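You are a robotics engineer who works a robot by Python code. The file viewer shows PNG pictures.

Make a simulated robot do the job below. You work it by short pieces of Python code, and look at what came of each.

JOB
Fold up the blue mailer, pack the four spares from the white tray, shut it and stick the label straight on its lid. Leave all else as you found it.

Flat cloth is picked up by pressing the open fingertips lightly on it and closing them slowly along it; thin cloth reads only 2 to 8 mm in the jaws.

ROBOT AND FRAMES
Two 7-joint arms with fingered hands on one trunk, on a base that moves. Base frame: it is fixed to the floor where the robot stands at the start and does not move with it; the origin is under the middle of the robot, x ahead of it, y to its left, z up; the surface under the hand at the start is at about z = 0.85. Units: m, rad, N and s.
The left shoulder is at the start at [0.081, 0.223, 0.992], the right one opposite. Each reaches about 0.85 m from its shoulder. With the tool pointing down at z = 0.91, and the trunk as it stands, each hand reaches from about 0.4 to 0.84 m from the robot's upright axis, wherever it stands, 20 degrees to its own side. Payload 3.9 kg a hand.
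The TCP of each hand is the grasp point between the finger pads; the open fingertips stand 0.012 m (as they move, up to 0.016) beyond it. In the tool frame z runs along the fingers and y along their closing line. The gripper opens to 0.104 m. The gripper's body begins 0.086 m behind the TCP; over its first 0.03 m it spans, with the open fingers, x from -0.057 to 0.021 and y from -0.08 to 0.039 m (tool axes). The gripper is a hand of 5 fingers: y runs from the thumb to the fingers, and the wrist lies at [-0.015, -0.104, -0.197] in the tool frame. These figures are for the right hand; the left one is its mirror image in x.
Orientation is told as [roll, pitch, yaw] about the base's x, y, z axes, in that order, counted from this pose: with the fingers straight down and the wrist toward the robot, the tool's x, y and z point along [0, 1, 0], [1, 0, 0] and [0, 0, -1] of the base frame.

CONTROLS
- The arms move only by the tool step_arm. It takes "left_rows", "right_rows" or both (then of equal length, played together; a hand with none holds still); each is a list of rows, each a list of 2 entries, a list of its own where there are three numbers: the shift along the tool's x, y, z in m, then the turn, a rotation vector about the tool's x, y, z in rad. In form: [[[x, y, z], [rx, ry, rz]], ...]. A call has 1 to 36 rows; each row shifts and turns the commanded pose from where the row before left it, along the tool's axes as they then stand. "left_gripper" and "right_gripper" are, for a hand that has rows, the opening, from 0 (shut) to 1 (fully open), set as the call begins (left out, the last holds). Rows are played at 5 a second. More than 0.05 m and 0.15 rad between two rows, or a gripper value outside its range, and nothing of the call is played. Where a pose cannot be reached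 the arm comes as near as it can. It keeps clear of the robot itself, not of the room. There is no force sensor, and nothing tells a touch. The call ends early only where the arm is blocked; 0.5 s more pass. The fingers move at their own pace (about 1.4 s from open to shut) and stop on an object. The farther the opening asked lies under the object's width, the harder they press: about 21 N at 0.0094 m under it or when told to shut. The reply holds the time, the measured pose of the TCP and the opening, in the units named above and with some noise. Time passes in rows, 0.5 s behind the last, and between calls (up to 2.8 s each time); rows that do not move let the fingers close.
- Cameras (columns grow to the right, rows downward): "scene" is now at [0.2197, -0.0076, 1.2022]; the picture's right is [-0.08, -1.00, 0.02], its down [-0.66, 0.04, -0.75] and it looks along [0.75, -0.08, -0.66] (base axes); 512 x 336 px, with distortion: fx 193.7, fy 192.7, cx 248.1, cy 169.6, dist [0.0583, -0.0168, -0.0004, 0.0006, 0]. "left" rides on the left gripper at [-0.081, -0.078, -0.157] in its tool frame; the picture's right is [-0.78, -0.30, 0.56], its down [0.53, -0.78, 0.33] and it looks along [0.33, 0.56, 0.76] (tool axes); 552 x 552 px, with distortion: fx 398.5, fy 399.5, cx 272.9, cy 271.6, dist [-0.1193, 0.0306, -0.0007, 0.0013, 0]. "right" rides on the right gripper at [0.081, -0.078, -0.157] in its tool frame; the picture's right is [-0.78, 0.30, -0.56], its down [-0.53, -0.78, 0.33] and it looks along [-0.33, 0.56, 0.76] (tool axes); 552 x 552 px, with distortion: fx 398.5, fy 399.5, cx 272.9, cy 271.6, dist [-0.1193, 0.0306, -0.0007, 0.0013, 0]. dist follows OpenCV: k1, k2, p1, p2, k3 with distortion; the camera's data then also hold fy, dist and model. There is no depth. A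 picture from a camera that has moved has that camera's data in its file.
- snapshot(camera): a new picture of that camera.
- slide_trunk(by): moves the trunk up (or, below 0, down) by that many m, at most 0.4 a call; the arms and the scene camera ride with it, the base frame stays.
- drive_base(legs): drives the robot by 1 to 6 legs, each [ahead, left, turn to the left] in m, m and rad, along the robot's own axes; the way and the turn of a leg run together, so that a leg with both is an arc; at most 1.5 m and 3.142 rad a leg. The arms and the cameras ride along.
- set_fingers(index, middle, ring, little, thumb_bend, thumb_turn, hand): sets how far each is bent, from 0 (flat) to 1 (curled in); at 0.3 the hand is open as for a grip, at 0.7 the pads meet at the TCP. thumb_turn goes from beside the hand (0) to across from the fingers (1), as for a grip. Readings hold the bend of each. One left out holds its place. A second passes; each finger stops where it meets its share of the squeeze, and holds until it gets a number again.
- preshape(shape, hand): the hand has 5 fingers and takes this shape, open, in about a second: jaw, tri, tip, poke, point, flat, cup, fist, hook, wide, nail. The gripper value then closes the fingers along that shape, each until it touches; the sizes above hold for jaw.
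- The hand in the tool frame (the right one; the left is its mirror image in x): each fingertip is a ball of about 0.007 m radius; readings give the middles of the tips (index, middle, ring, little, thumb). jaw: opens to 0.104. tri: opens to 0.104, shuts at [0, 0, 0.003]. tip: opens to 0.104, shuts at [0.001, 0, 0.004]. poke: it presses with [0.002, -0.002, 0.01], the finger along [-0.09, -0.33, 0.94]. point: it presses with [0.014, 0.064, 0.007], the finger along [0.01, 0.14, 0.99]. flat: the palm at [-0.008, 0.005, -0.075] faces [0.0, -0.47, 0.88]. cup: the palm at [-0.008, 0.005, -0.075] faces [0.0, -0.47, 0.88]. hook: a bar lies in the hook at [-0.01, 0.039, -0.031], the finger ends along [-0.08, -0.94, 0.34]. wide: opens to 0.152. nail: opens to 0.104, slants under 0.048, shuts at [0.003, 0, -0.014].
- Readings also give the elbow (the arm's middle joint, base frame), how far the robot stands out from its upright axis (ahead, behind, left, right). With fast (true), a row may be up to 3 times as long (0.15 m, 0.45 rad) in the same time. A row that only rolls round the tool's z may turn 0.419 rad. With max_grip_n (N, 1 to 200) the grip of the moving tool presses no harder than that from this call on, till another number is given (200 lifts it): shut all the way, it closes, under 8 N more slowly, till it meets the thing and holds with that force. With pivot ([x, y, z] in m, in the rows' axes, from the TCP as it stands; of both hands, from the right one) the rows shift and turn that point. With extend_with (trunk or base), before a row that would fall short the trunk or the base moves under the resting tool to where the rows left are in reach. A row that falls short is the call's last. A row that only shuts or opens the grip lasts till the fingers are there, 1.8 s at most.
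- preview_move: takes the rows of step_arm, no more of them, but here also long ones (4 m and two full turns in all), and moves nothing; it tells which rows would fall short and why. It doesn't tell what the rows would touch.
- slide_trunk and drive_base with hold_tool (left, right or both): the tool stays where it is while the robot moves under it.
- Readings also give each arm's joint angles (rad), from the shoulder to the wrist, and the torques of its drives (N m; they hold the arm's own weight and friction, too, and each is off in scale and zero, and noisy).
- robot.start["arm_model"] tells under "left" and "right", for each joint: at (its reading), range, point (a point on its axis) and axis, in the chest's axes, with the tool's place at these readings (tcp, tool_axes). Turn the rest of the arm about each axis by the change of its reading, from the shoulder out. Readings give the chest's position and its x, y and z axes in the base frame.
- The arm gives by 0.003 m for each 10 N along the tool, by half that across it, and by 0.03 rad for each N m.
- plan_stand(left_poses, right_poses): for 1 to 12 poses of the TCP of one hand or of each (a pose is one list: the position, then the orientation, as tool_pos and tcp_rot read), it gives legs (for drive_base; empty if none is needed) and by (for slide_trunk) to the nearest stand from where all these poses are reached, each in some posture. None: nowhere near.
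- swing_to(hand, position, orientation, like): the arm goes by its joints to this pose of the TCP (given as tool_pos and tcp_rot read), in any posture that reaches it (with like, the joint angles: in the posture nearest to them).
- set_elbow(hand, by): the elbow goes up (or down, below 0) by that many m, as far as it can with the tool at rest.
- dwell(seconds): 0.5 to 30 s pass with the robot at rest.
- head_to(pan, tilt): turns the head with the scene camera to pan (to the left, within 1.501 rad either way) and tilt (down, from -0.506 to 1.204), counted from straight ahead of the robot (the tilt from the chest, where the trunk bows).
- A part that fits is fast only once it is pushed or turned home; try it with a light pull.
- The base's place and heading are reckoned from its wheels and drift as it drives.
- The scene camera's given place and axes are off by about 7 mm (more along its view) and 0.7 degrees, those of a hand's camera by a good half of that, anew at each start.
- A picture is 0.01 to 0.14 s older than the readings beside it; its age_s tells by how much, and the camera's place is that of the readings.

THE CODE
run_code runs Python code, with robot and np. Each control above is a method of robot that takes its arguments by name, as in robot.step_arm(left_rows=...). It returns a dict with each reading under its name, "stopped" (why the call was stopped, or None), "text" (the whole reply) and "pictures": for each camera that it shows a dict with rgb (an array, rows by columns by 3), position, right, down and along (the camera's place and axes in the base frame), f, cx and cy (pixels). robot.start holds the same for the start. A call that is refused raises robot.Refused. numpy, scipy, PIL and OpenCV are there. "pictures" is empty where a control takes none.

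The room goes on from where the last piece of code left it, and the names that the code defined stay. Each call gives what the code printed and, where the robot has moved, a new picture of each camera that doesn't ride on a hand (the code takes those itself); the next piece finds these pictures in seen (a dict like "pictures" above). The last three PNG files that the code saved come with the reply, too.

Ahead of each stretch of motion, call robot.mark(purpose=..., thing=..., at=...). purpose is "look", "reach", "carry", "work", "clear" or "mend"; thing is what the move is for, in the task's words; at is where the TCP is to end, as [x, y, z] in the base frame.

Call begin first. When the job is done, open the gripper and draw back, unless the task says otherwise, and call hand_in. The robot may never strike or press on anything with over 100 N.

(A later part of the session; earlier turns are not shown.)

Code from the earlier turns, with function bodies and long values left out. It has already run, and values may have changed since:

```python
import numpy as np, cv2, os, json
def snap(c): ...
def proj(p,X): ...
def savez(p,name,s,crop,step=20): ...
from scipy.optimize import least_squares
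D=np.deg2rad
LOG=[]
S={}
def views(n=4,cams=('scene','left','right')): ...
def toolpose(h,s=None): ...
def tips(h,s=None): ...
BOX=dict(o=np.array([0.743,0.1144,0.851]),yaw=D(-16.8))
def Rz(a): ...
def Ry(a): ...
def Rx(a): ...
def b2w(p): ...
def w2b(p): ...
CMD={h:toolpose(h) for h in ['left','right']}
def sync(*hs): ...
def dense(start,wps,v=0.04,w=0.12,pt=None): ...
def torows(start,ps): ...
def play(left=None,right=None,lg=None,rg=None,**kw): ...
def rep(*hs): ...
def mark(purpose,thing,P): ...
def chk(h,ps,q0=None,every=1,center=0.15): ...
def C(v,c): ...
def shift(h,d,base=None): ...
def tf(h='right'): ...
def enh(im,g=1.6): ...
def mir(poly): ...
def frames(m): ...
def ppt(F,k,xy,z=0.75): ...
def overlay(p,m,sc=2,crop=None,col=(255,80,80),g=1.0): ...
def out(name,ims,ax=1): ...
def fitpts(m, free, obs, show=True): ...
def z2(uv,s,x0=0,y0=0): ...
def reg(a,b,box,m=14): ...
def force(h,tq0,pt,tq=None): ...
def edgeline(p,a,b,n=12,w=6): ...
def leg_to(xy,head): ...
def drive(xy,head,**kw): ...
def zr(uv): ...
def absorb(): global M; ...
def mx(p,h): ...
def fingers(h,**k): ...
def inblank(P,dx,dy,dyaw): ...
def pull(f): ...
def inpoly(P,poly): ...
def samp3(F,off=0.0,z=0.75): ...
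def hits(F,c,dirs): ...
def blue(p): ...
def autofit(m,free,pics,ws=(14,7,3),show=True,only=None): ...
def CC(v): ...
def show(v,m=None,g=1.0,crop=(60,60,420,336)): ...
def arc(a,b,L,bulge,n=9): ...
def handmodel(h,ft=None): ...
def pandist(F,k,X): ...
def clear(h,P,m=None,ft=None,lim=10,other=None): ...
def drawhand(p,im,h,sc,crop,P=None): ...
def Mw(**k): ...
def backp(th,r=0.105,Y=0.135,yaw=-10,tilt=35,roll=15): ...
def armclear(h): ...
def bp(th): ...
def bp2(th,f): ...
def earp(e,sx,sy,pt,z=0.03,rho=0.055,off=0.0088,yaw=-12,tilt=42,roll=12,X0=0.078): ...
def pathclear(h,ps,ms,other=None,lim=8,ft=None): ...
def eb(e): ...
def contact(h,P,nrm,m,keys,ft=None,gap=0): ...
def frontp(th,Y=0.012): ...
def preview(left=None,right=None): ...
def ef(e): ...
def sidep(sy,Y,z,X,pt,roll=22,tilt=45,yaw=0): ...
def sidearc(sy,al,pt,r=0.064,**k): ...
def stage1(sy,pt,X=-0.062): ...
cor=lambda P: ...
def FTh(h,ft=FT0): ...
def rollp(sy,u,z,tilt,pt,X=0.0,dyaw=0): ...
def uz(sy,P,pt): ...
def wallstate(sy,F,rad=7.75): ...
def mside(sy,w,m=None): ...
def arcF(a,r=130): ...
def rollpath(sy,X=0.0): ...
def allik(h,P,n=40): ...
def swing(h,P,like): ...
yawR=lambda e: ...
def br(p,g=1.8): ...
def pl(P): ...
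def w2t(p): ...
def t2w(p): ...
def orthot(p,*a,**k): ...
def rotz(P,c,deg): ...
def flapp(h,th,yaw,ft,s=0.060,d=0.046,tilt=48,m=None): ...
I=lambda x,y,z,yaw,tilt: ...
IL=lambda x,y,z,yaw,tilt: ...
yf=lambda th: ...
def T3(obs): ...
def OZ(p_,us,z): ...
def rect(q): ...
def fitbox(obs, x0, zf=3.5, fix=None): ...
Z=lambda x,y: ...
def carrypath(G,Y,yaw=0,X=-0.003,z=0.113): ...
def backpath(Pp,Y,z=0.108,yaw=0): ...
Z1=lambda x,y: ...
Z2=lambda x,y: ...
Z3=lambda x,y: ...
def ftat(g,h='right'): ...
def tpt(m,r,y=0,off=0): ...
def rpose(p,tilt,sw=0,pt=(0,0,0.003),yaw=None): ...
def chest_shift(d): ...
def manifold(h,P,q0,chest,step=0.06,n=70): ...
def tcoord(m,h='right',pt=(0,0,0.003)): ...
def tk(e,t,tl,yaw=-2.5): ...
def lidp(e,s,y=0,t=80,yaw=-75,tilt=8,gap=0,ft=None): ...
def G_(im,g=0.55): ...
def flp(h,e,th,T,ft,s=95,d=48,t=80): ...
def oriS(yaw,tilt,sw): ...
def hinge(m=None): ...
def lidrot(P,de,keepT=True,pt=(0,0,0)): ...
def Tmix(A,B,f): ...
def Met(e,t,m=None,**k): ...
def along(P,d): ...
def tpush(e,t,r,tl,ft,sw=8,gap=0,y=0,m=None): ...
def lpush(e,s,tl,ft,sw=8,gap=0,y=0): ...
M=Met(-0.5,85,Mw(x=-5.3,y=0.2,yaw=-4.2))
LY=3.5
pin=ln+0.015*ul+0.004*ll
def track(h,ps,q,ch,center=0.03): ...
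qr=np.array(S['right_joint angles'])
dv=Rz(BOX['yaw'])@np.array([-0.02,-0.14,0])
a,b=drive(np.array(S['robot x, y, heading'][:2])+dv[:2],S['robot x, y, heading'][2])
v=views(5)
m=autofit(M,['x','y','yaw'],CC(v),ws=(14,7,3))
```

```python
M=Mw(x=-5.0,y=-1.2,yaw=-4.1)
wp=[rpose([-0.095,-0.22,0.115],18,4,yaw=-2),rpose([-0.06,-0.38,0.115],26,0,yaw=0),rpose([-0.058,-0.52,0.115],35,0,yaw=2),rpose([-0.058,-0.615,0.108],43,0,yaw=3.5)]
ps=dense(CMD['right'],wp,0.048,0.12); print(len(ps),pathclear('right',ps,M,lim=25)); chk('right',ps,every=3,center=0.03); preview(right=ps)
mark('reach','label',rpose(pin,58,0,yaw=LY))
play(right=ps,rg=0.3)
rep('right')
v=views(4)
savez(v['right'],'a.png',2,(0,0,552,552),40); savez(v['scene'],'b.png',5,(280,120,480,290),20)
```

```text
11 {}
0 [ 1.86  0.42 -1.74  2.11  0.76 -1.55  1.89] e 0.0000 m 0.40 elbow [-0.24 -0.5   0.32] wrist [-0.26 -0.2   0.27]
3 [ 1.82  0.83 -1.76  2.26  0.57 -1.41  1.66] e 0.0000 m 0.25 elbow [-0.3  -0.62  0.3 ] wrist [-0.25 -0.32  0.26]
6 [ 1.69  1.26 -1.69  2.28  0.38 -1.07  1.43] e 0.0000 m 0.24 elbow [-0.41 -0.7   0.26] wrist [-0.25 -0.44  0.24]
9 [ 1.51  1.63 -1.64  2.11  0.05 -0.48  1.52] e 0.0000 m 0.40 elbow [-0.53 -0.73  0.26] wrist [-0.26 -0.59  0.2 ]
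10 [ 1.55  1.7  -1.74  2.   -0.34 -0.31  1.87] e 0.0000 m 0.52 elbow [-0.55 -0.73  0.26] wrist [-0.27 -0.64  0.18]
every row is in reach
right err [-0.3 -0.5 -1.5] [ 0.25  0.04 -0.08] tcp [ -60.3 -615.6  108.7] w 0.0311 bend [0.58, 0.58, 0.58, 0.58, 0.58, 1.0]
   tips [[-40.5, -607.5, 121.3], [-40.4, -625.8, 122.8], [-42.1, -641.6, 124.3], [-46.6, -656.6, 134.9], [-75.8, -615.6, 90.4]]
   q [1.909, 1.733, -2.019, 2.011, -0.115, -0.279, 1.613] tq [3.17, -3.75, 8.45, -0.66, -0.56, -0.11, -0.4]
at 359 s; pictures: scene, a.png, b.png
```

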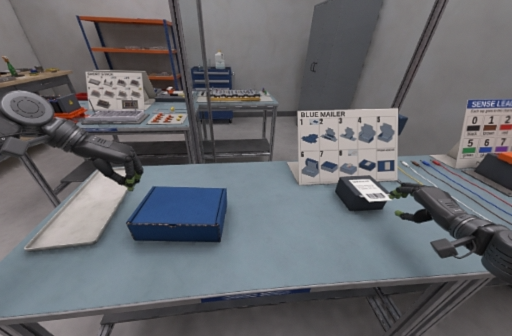

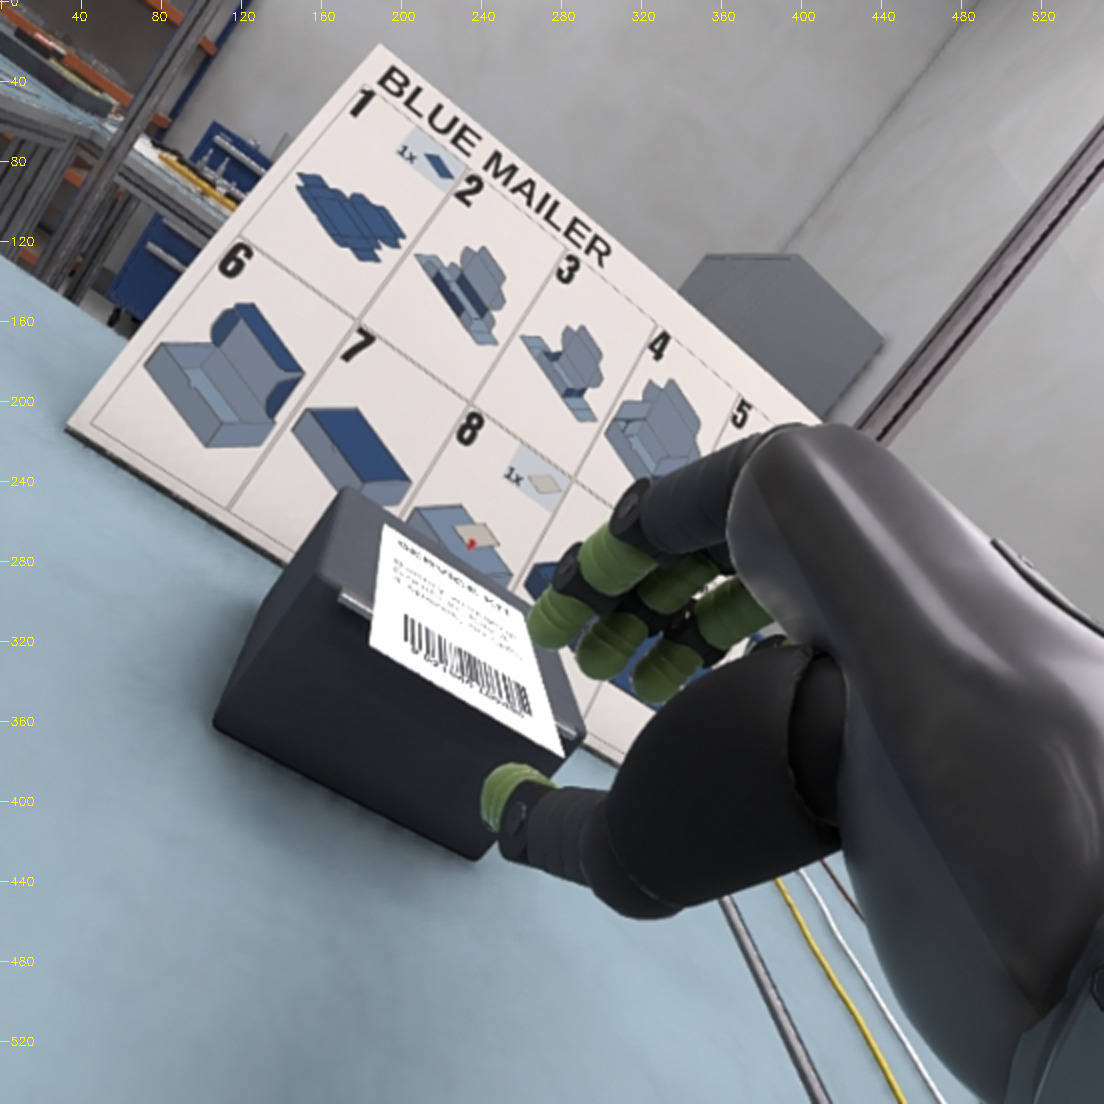

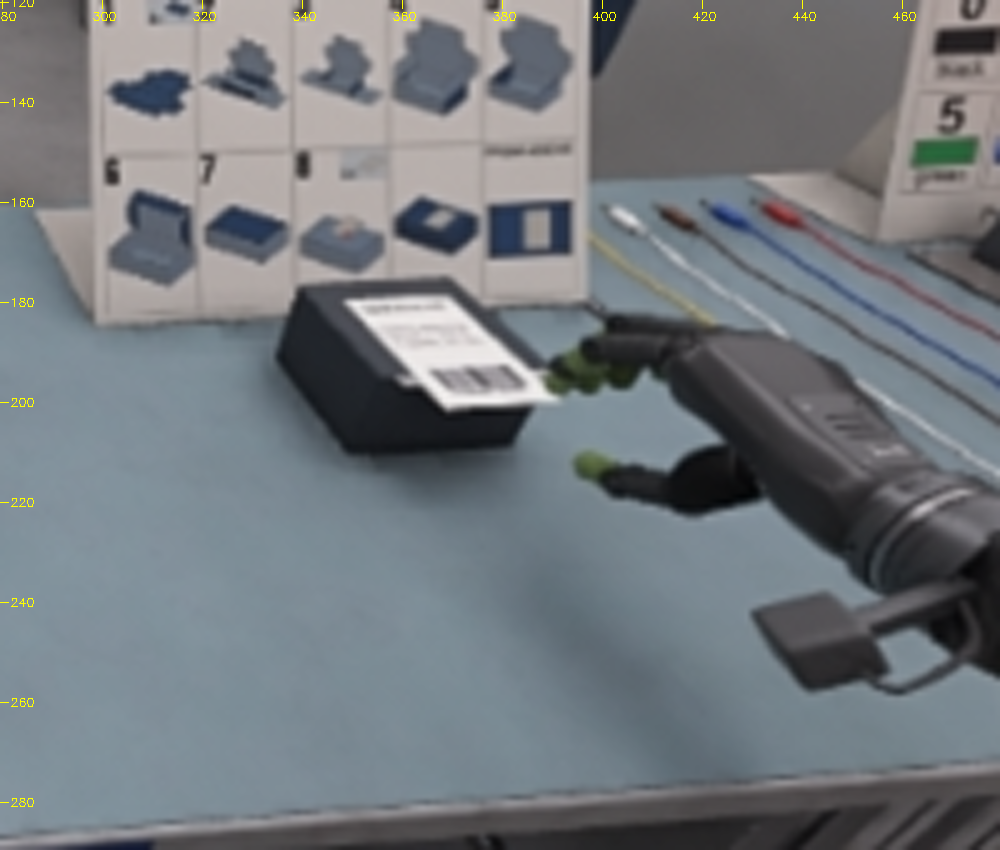

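```python
v=views(10,('scene','right'))
UR=[z2(u_,2,0,0) for u_ in [(384,523),(524,612),(567,758),(369,644)]]
US=[z2(u_,5,280,120) for u_ in [(343,299),(448,294),(562,404),(446,410)]]
pr,psn=C(v,'right'),C(v,'scene')
for a,b in zip(UR,US): print(T3([(pr,a),(psn,b)]))
def labpts(x):  # x: cx,cy,cz,yaw,L,W,pitch,roll
    R=Rz(D(x[3]))@Ry(D(x[6]))@Rx(D(x[7])); return (np.array([[1,1,0],[1,-1,0],[-1,-1,0],[-1,1,0]])*[x[4]/2,x[5]/2,0])@R.T/1000+np.array(x[:3])/1000
def fitlab(obs,x0,free):
    x0=np.array(x0,float)
    def r(y):
        x=x0.copy(); x[free]=y; X=b2w(labpts(x)); o=[]
        for p,U,w in obs:
            uv=proj(p,X); o+=[(uv[i]-U[i])*w for i in range(4) if U[i] is not None]
        return np.concatenate(o)
    s=least_squares(r,x0[free]); x=x0.copy(); x[free]=s.x; print(np.round(x,1),'res',np.round(s.fun,1)); return x
XL=fitlab([(pr,UR,1),(psn,US,1)],[49,-621,74,3.5,116,80,0,0],[0,1,2,3,4,5])
print(np.round(labpts(XL)*1000,1))
print('disp',OZ(pr,[z2(u_,2,0,0) for u_ in [(213,724),(476,862)]],0),OZ(pr,[z2(u_,2,0,0) for u_ in [(339,597),(577,735)]],XL[2]/1000-0.002))
a=savez(v['scene'],'tmp.jpg',30,(372,155,400,176),0); b=savez(LOG[94]['scene'],'tmp.jpg',30,(372,155,400,176),0)
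out('a.png',a); savez(v['right'],'b.png',7,(160,235,310,390),10)
```

```text
(array([ 102.6, -575.1,   76.1]), [0.0002, 0.0002])
(array([ 103.6, -650.8,   78. ]), [0.0009, 0.0009])
(array([ -14.4, -653.9,   78.2]), [0.0004, 0.0004])
(array([ -17.7, -579.9,   77.7]), [0.0004, 0.0004])
[  43.6 -615.2   77.3    2.9  115.1   75.4    0.     0. ] res [ 0.2 -0.3 -0.3  0.1  0.   0.4  0.1 -0.2  0.4  0.3 -0.4  0.4  0.  -0.4
 -0.2 -0.4]
[[  99.2 -574.7   77.3]
 [ 103.  -649.9   77.3]
 [ -12.  -655.7   77.3]
 [ -15.7 -580.4   77.3]]
disp [[  25.  -559. ]
 [  29.2 -676.1]] [[   7.  -567.7]
 [  15.3 -666.5]]
at 359 s; pictures: a.png, b.png
```

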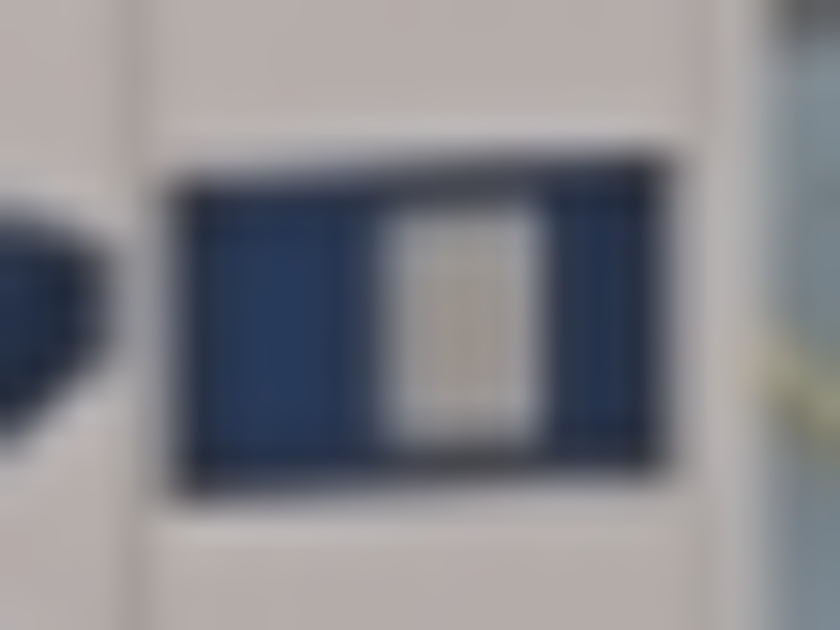

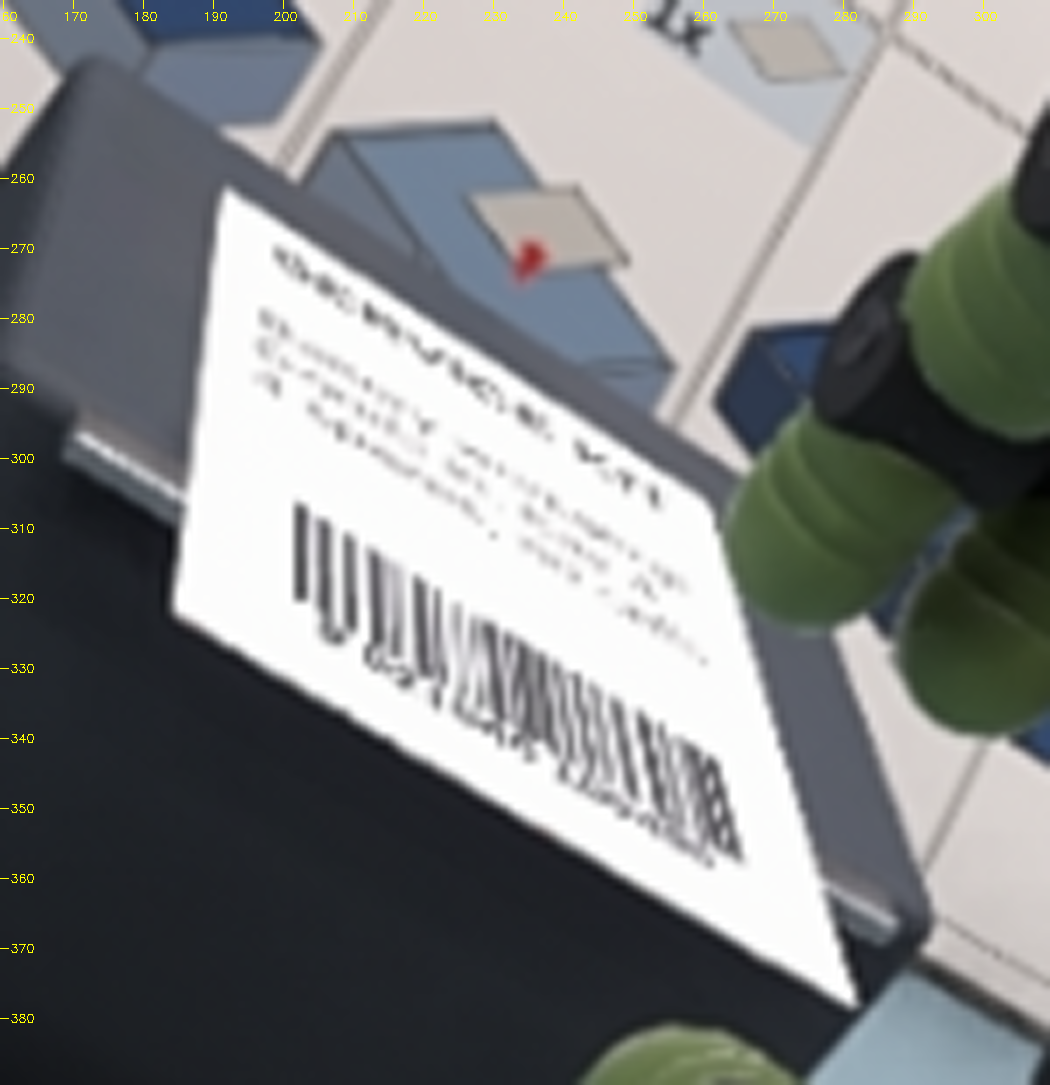

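```python
b0=OZ(pr,[z2((213,724),2,0,0)],0)[0]
for z in (0.07,0.073,0.076): print(z,b0,OZ(pr,[z2((316,578),2,0,0)],z))
PR1=pr; UR1=UR; PS1=psn
lp_=labpts(XL); LY=XL[3]; ul=np.array([np.cos(D(LY)),np.sin(D(LY)),0]); ll=np.array([-ul[1],ul[0],0])
ln=(lp_[2]+lp_[3])/2; ln[2]=0.076
pin=ln+0.015*ul+0.003*ll
G=rpose(pin,58,0,yaw=LY); Ap=rpose(pin-0.04*ul+[0,0,0.003],57,0,yaw=LY)
ps=dense(CMD['right'],[Ap],0.02,0.07); chk('right',ps,center=0.03)
play(right=ps)
rep('right')
v=views(6,('scene','right'))
savez(v['right'],'a.png',4,(120,200,400,480),20); savez(v['scene'],'b.png',8,(325,165,450,250),10)
```

```text
0.07 [  25. -559.] [[  23.  -559.4]]
0.073 [  25. -559.] [[  15.6 -558.9]]
0.076 [  25. -559.] [[   8.2 -558.4]]
0 [ 1.99  1.72 -2.16  2.   -0.49 -0.32  1.95] e 0.0000 m 0.41 elbow [-0.55 -0.73  0.23] wrist [-0.27 -0.64  0.16]
1 [ 1.97  1.69 -2.22  1.97 -0.82 -0.4   2.27] e 0.0000 m 0.35 elbow [-0.54 -0.73  0.24] wrist [-0.27 -0.64  0.14]
2 [ 1.85  1.64 -2.18  1.94 -1.03 -0.52  2.49] e 0.0000 m 0.39 elbow [-0.53 -0.73  0.24] wrist [-0.27 -0.64  0.12]
3 [ 1.7   1.59 -2.11  1.9  -1.15 -0.65  2.61] e 0.0000 m 0.39 elbow [-0.52 -0.73  0.24] wrist [-0.26 -0.64  0.1 ]
right err [ 0.2  0.4 -1.3] [ 0.19 -0.17 -0.2 ] tcp [ -41.2 -616.1   79.3] w 0.0311 bend [0.58, 0.58, 0.58, 0.58, 0.58, 1.0]
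   tips [[-25.0, -608.4, 96.5], [-25.5, -626.7, 97.7], [-27.8, -642.4, 98.6], [-34.9, -657.5, 107.5], [-51.7, -615.6, 57.7]]
   q [2.183, 1.618, -2.581, 1.901, -1.162, -0.63, 2.608] tq [4.35, -7.45, 8.23, -0.75, -0.69, -1.08, -0.36]
at 361 s; pictures: scene, a.png, b.png
```

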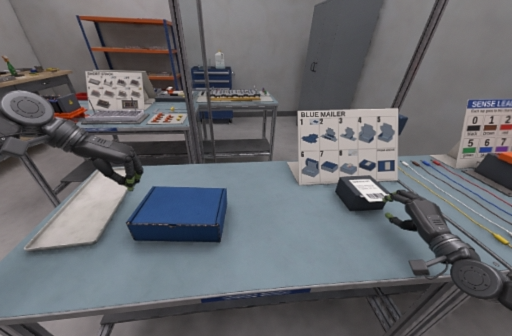

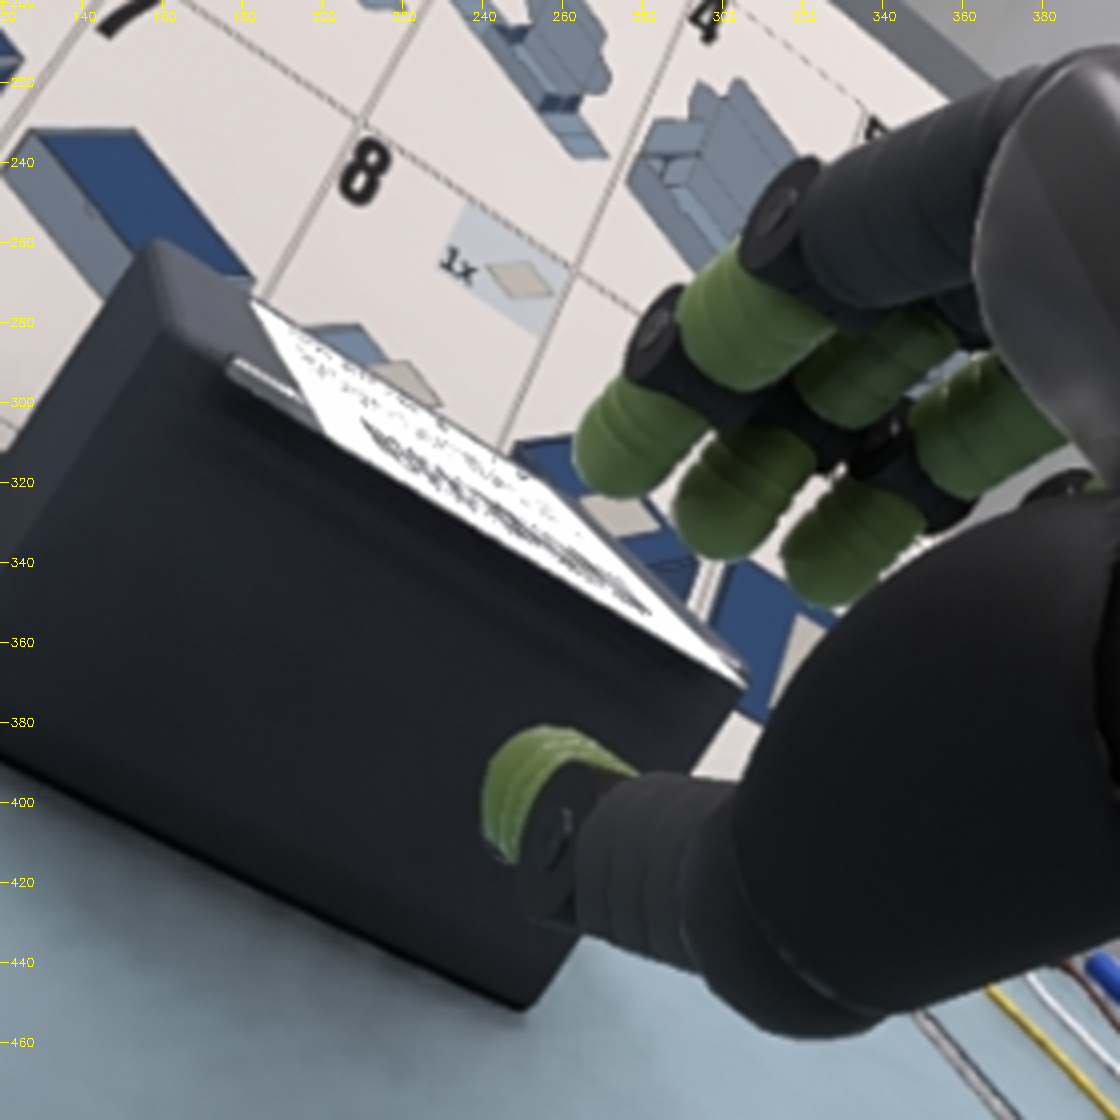

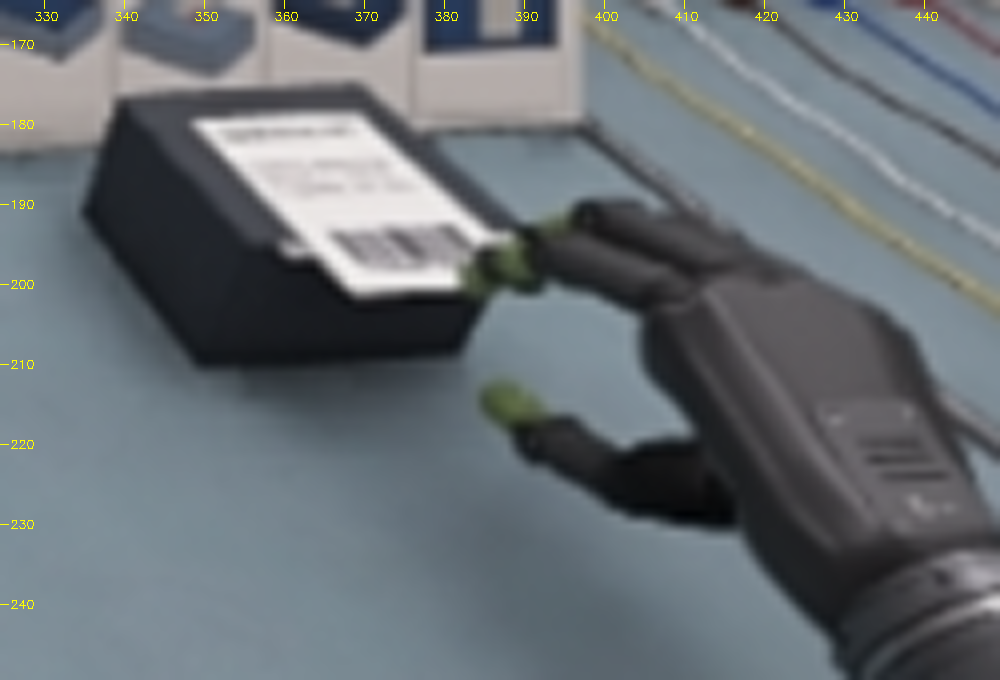

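```python
UR2=[z2(u_,4,120,200) for u_ in [(247,293),(549,486),(747,689),(331,436)]]
PR2=C(v,'right')
for a,b in zip(UR1,UR2): print(T3([(PR1,a),(PR2,b)]))
XL2=fitlab([(PR1,UR1,1),(PR2,UR2,1)],XL,[0,1,2,3,4,5]); print(np.round(labpts(XL2)*1000,1))
XL3=fitlab([(PR1,UR1,1),(PR2,UR2,1),(PS1,US,1)],XL,[0,1,2,3,4,5]); print(np.round(labpts(XL3)*1000,1))
print('bar',T3([(PR1,z2((66,447),7,160,235)),(PR2,z2((229,366),4,120,200))]))
print(np.round((np.array(proj(PR2,tips('right')))-[120,200])*4))
```

```text
(array([ 102.1, -574.5,   76.1]), [0.0005, 0.0005])
(array([ 111.4, -653. ,   75.1]), [0.0002, 0.0002])
(array([  -2.9, -659.8,   73.7]), [0.0003, 0.0003])
(array([ -10.5, -581.8,   74.7]), [0.0004, 0.0004])
[  50.7 -617.    74.7    3.1  116.7   77.1    0.     0. ] res [-0.  -0.  -0.6  0.2 -0.1 -0.1  0.5 -0.1  0.2  1.7 -1.  -0.1  1.5 -0.4
 -0.8 -0.6]
[[ 106.9 -575.4   74.7]
 [ 111.1 -652.3   74.7]
 [  -5.5 -658.7   74.7]
 [  -9.7 -581.7   74.7]]
[  48.6 -616.5   75.1    3.1  116.    76.5    0.     0. ] res [-0.2  0.2 -0.8  0.5 -0.3  0.3  0.2  0.3  0.4  1.5 -0.7 -0.2  1.8 -0.6
 -0.5 -0.9 -0.4 -0.  -1.1  0.  -0.6 -0.9 -0.9 -0.9]
[[ 104.4 -575.2   75.1]
 [ 108.6 -651.6   75.1]
 [  -7.2 -657.9   75.1]
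 [ -11.4 -581.5   75.1]]
bar (array([  12.8, -568.4,   72.6]), [0.0, 0.0])
[[601. 421.]
 [715. 485.]
 [813. 541.]
 [953. 554.]
 [527. 778.]]
at 361 s; pictures: none, as the robot has not moved
```

```python
LY=3.1; ul=np.array([np.cos(D(LY)),np.sin(D(LY)),0]); ll=np.array([-ul[1],ul[0],0])
ln=np.array([-0.008,-0.620,0.0752]); pin=ln+0.0145*ul+0.003*ll
G=rpose(pin,61,0,yaw=LY)
print(clear('right',G,M,ft=ftat(0.1),lim=40)); chk('right',[G],center=0.02)
mark('reach','label',G)
play(right=dense(CMD['right'],[G],0.012)+[G],rg=0.16)
rep('right'); p1=snap('right')
play(right=[G,G],rg=0.0,max_grip_n=10)
rep('right')
v=views(3,('scene','right'))
a=savez(p1,'tmp.jpg',3,(120,200,400,480),20); b=savez(v['right'],'tmp.jpg',3,(120,200,400,480),20); out('a.png',[a,b]); savez(v['scene'],'b.png',8,(325,165,450,250),10)
```

```text
{'wrist:table': 24}
0 [ 1.88  1.41 -2.38  1.73 -1.19 -0.8   2.77] e 0.0000 m 0.18 elbow [-0.46 -0.72  0.25] wrist [-0.22 -0.64  0.08]
right err [ 0.6 -0.6 -2.7] [ 0.14  0.04 -0.12] tcp [   4.3 -616.9   74. ] w 0.0151 bend [0.63, 0.63, 0.64, 0.63, 0.64, 1.0]
   tips [[14.7, -610.5, 85.5], [15.7, -627.2, 86.3], [13.3, -642.8, 87.9], [5.4, -658.3, 95.9], [-1.4, -616.7, 58.7]]
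   q [2.032, 1.389, -2.555, 1.735, -1.171, -0.834, 2.787] tq [8.0, -4.34, 7.25, -0.77, -0.42, -1.05, -0.38]
right err [ 0.7 -0.3  1.4] [ 0.08 -0.42 -0.05] tcp [   4.4 -616.7   78.1] w 0.0001 bend [0.67, 0.7, 0.71, 0.71, 0.69, 1.0]
   tips [[10.3, -610.3, 78.7], [11.2, -627.3, 81.2], [7.3, -645.0, 81.1], [-2.3, -659.9, 85.2], [3.1, -616.3, 68.7]]
   q [2.032, 1.389, -2.553, 1.737, -1.173, -0.841, 2.786] tq [5.07, -5.49, 4.85, -0.98, -0.51, -0.23, -0.36]
at 363 s; pictures: scene, a.png, b.png
```

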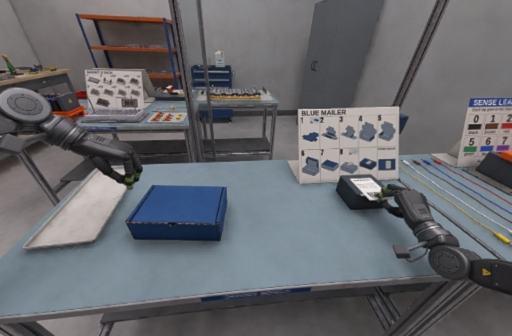

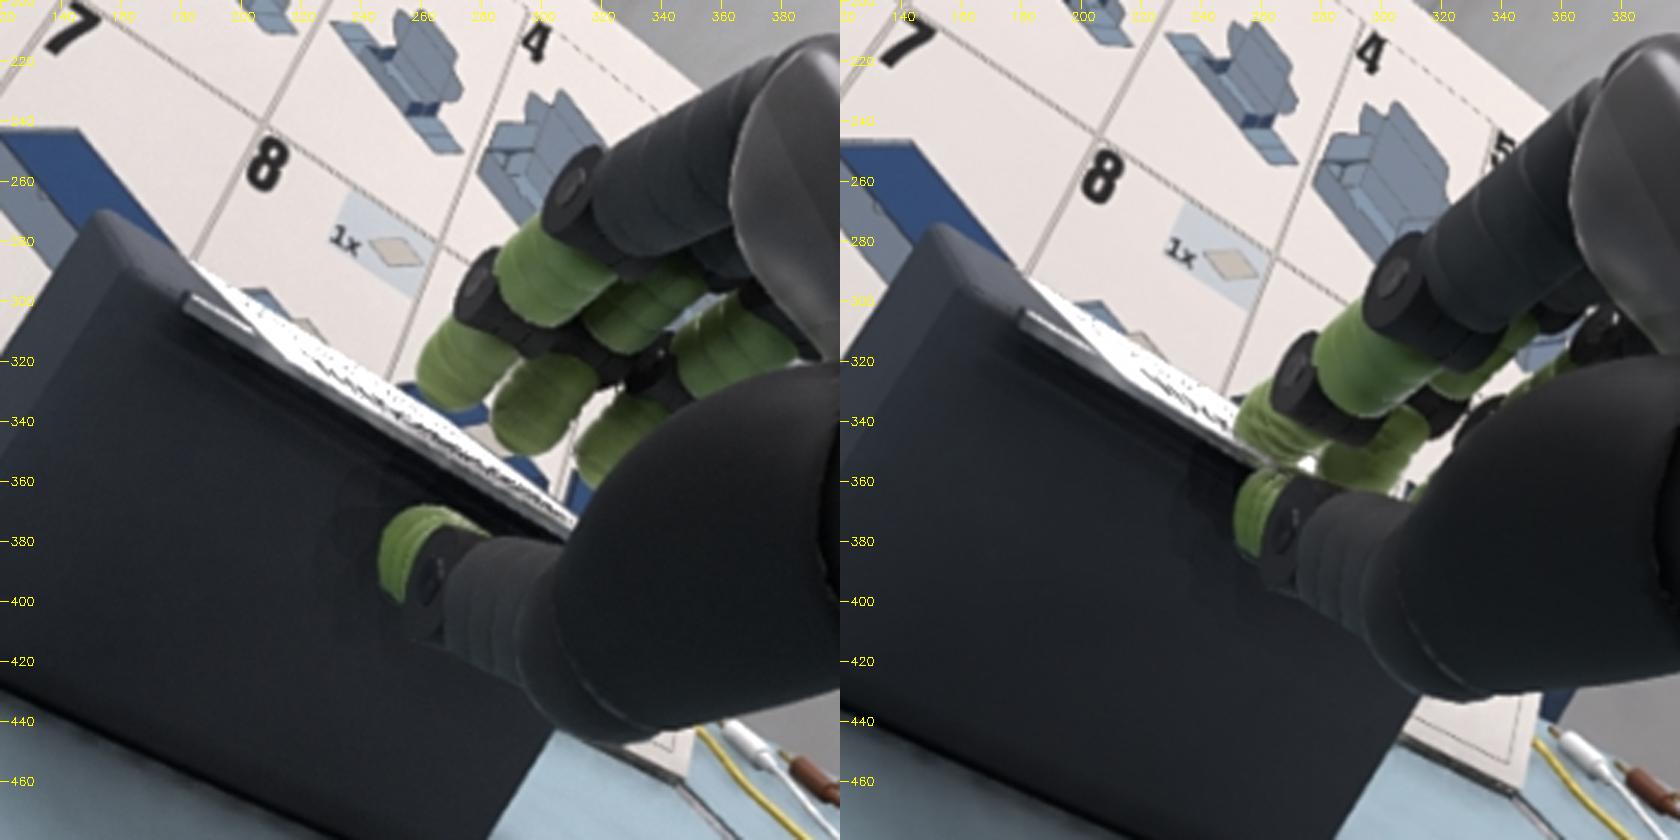

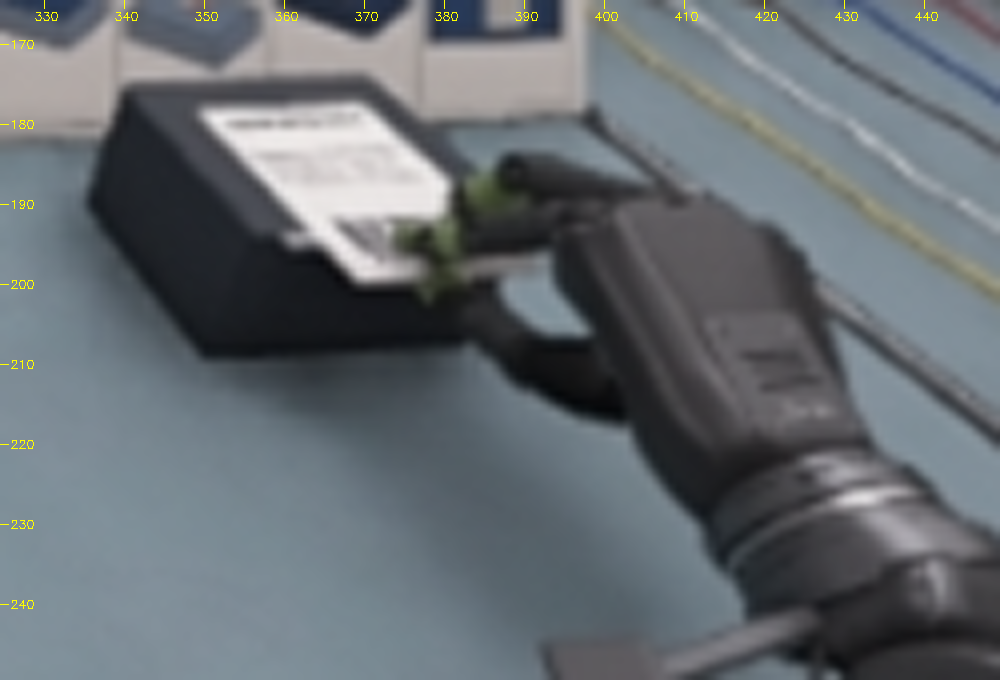

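```python
def gs(a,z,base=None): return shift('right',a*ul+[0,0,z],base or G)
mark('carry','label',gs(-0.05,0.07))
play(right=[gs(-0.002,0.003),gs(-0.006,0.007),gs(-0.011,0.012),gs(-0.016,0.017)])
rep('right')
v=views(3,('scene','right'))
savez(v['right'],'a.png',3,(80,160,420,500),20); savez(v['scene'],'b.png',8,(325,165,450,250),10)
```

```text
right err [-0.9 -0.1 -0.8] [ 0.06 -0.07 -0.22] tcp [ -13.2 -617.4   92.9] w 0.0001 bend [0.68, 0.71, 0.71, 0.71, 0.69, 1.0]
   tips [[-8.0, -612.0, 93.1], [-7.4, -627.3, 94.5], [-10.1, -644.0, 95.4], [-20.0, -660.6, 100.1], [-14.3, -617.1, 84.6]]
   q [2.094, 1.497, -2.525, 1.813, -1.187, -0.74, 2.717] tq [6.23, -6.09, 7.34, -1.05, -0.66, -0.82, -0.34]
at 365 s; pictures: scene, a.png, b.png
```

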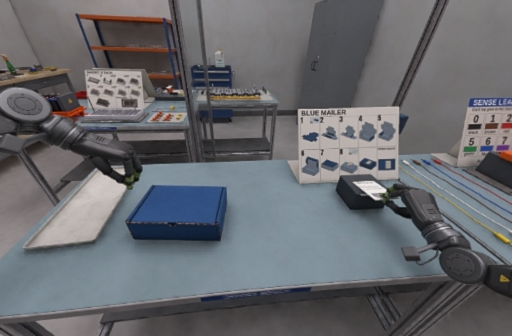

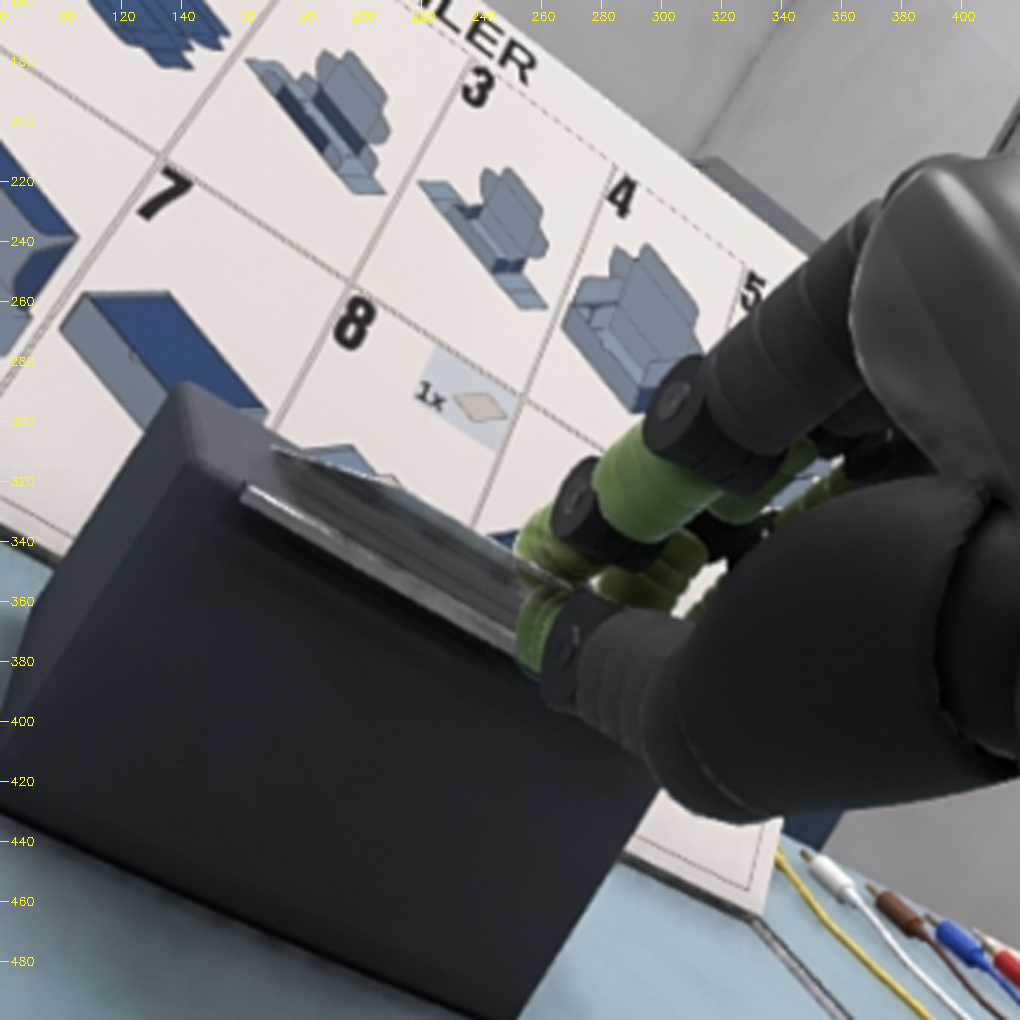

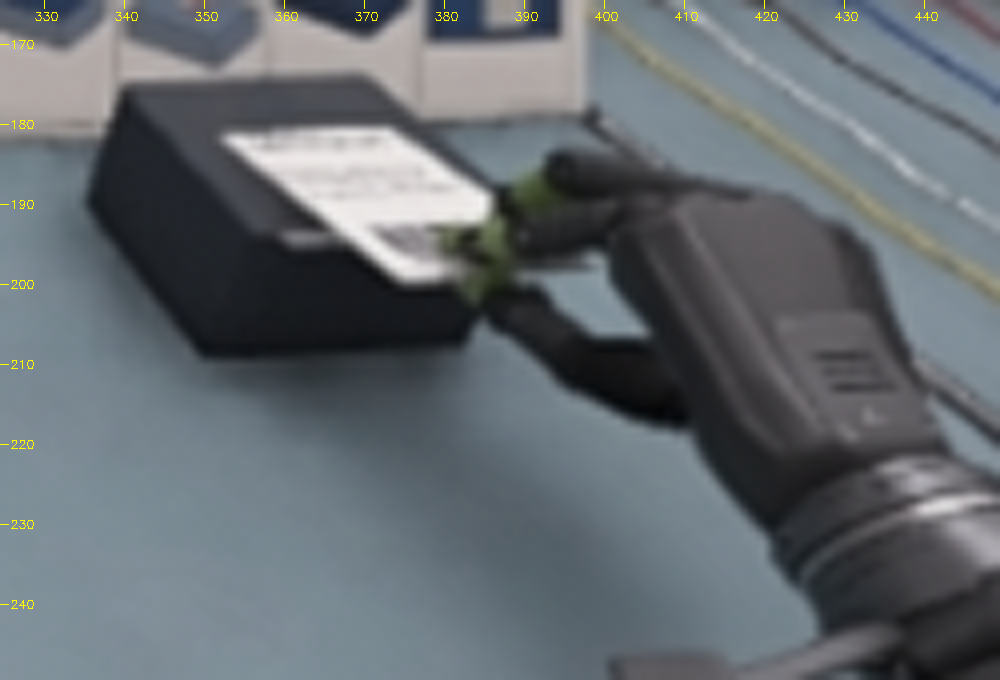

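```python
ps=[gs(-0.016,0.03),gs(-0.014,0.045),gs(-0.012,0.06),gs(-0.012,0.075),gs(-0.014,0.09)]
ps+=dense(ps[-1],[rpose([-0.015,-0.58,0.178],60,0,yaw=2),rpose([-0.02,-0.5,0.18],60,0,yaw=1)],0.04)
chk('right',ps,every=2,center=0.02)
play(right=ps)
rep('right')
v=views(4)
savez(v['right'],'a.png',3,(80,200,420,540),20); savez(v['scene'],'b.png',7,(285,130,440,250),10); savez(v['left'],'c.png',4,(150,0,400,150),20)
```

```text
0 [ 1.96  1.53 -2.33  1.83 -1.16 -0.67  2.67] e 0.0000 m 0.23 elbow [-0.49 -0.72  0.25] wrist [-0.23 -0.64  0.11]
2 [ 1.83  1.56 -2.08  1.86 -1.09 -0.57  2.58] e 0.0000 m 0.42 elbow [-0.5  -0.73  0.24] wrist [-0.23 -0.64  0.14]
4 [ 1.76  1.6  -1.92  1.89 -0.98 -0.49  2.48] e 0.0000 m 0.52 elbow [-0.51 -0.73  0.25] wrist [-0.23 -0.64  0.17]
6 [ 1.69  1.55 -1.81  2.09 -0.59 -0.65  2.07] e 0.0000 m 0.43 elbow [-0.5  -0.73  0.25] wrist [-0.24 -0.57  0.19]
8 [ 1.62  1.45 -1.74  2.19 -0.47 -0.84  1.92] e 0.0000 m 0.32 elbow [-0.47 -0.72  0.24] wrist [-0.25 -0.52  0.19]
right err [ 0.  -0.7 -0.8] [ 0.17 -0.16  0.08] tcp [ -22.6 -500.7  180.7] w 0.0001 bend [0.69, 0.71, 0.71, 0.71, 0.7, 1.0]
   tips [[-17.2, -495.5, 180.8], [-17.9, -512.0, 182.2], [-20.5, -528.7, 183.4], [-30.6, -543.7, 187.9], [-24.4, -500.4, 174.4]]
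   q [2.119, 1.443, -2.238, 2.211, -0.466, -0.86, 1.981] tq [6.36, -5.03, 7.5, -1.46, -1.08, -0.34, -0.28]
at 367 s; pictures: scene, a.png, b.png, c.png
```

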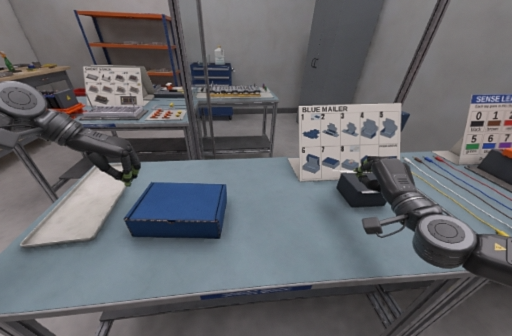

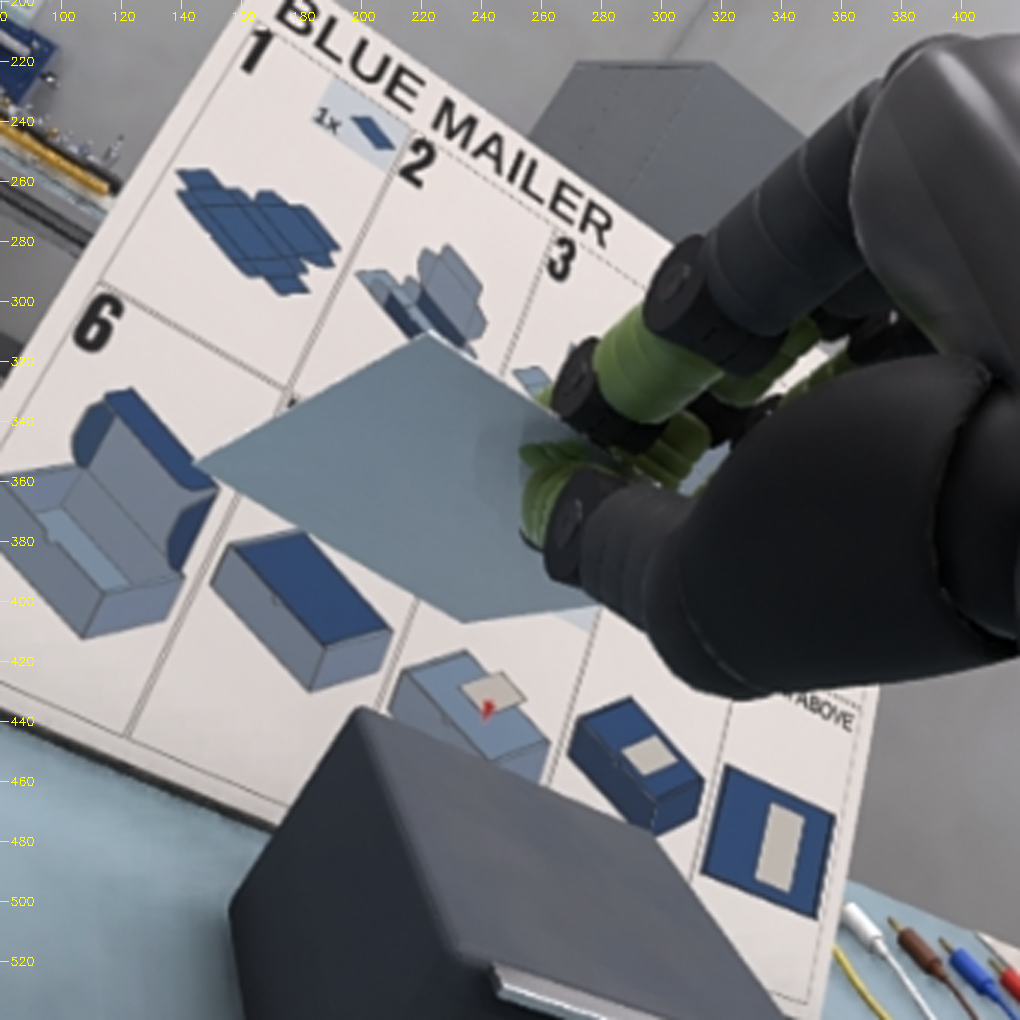

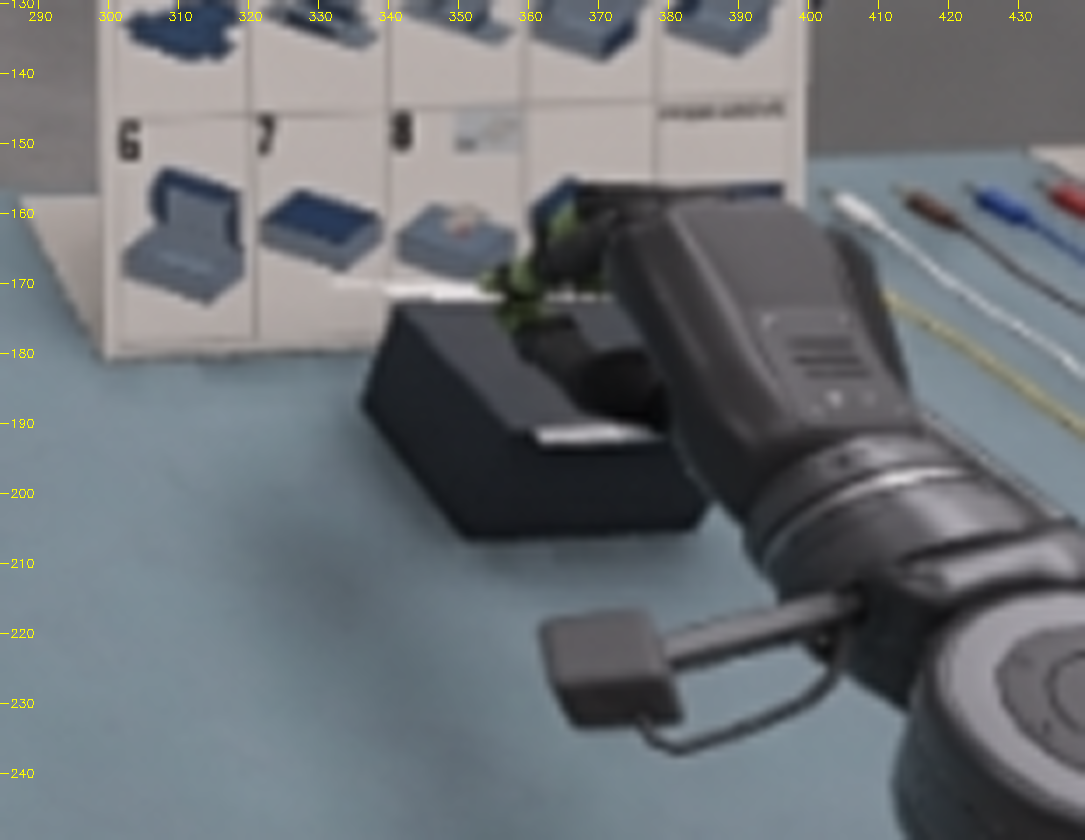

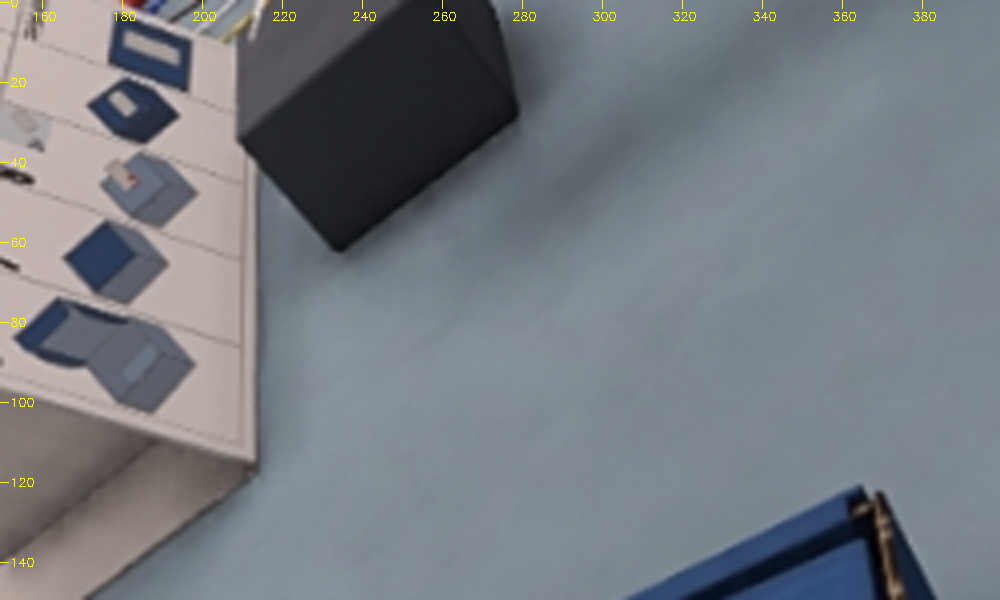

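```python
pr=C(v,'right')
Hh=cv2.getPerspectiveTransform(np.float32([(726,764),(836,816),(817,918),(701,872)]),np.float32([(80,123.5),(80,-123.5),(-80,-123.5),(-80,123.5)]))
q=cv2.perspectiveTransform(np.float32([[(772,801),(805,817),(789,893),(754,878)]]),Hh)[0]; print(np.round(q,1),q.mean(0))
U=[z2(u_,3,80,200) for u_ in [(191,462),(466,624)]]+[None]+[z2((430,333),3,80,200)]
P,T=toolpose('right'); pc=w2b(P+T@np.array([0,0,0.003]))*1000
x0=[pc[0]+40,pc[1]-3,pc[2]-20,1,116,76.5,25,0]
def fitlab2(obs,x0,extra=None):
    x0=np.array(x0,float); free=[0,1,2,3,6,7]
    def r(y):
        x=x0.copy(); x[free]=y; X=b2w(labpts(x)); o=[]
        for p,U,w in obs:
            uv=proj(p,X); o+=[(uv[i]-U[i])*w for i in range(4) if U[i] is not None]
        if extra is not None:
            n=(Rz(D(x[3]))@Ry(D(x[6]))@Rx(D(x[7])))[:,2]; o.append([(extra-x[:3])@n*1.0])
        return np.concatenate(o)
    s=least_squares(r,x0[free]); x=x0.copy(); x[free]=s.x; print(np.round(x,1),'res',np.round(s.fun,1)); return x
tp=w2b(tips('right'))*1000; mid=(tp[4]+(2*tp[0]+tp[1])/3)/2; print(mid,pc)
XH=fitlab2([(pr,U,1)],x0,mid); print(np.round(labpts(XH)*1000,1))
print(np.round((proj(C(v,'scene'),b2w(labpts(XH)))-[285,130])*7))
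savez(v['right'],'a.png',8,(130,295,290,420),10)
```

```text
[[ 58.2  18.1]
 [ 57.2 -56.7]
 [-60.8 -54.7]
 [-59.7  21.5]] [ -1.2647543 -17.951477 ]
[ -20.90128398 -500.73771677  177.81950799] [ -19.97183477 -500.67440563  179.20731373]
[  18.9 -502.2  153.7    1.3  116.    76.5   30.1    2.4] res [ 0.8  0.7 -0.8 -0.6  0.1 -0.4  0.8]
[[  69.  -462.8  126. ]
 [  69.2 -539.3  123.2]
 [ -31.2 -541.5  181.4]
 [ -31.3 -465.1  184.2]]
[[284. 276.]
 [444. 279.]
 [623. 296.]
 [427. 293.]]
at 367 s; pictures: a.png
```

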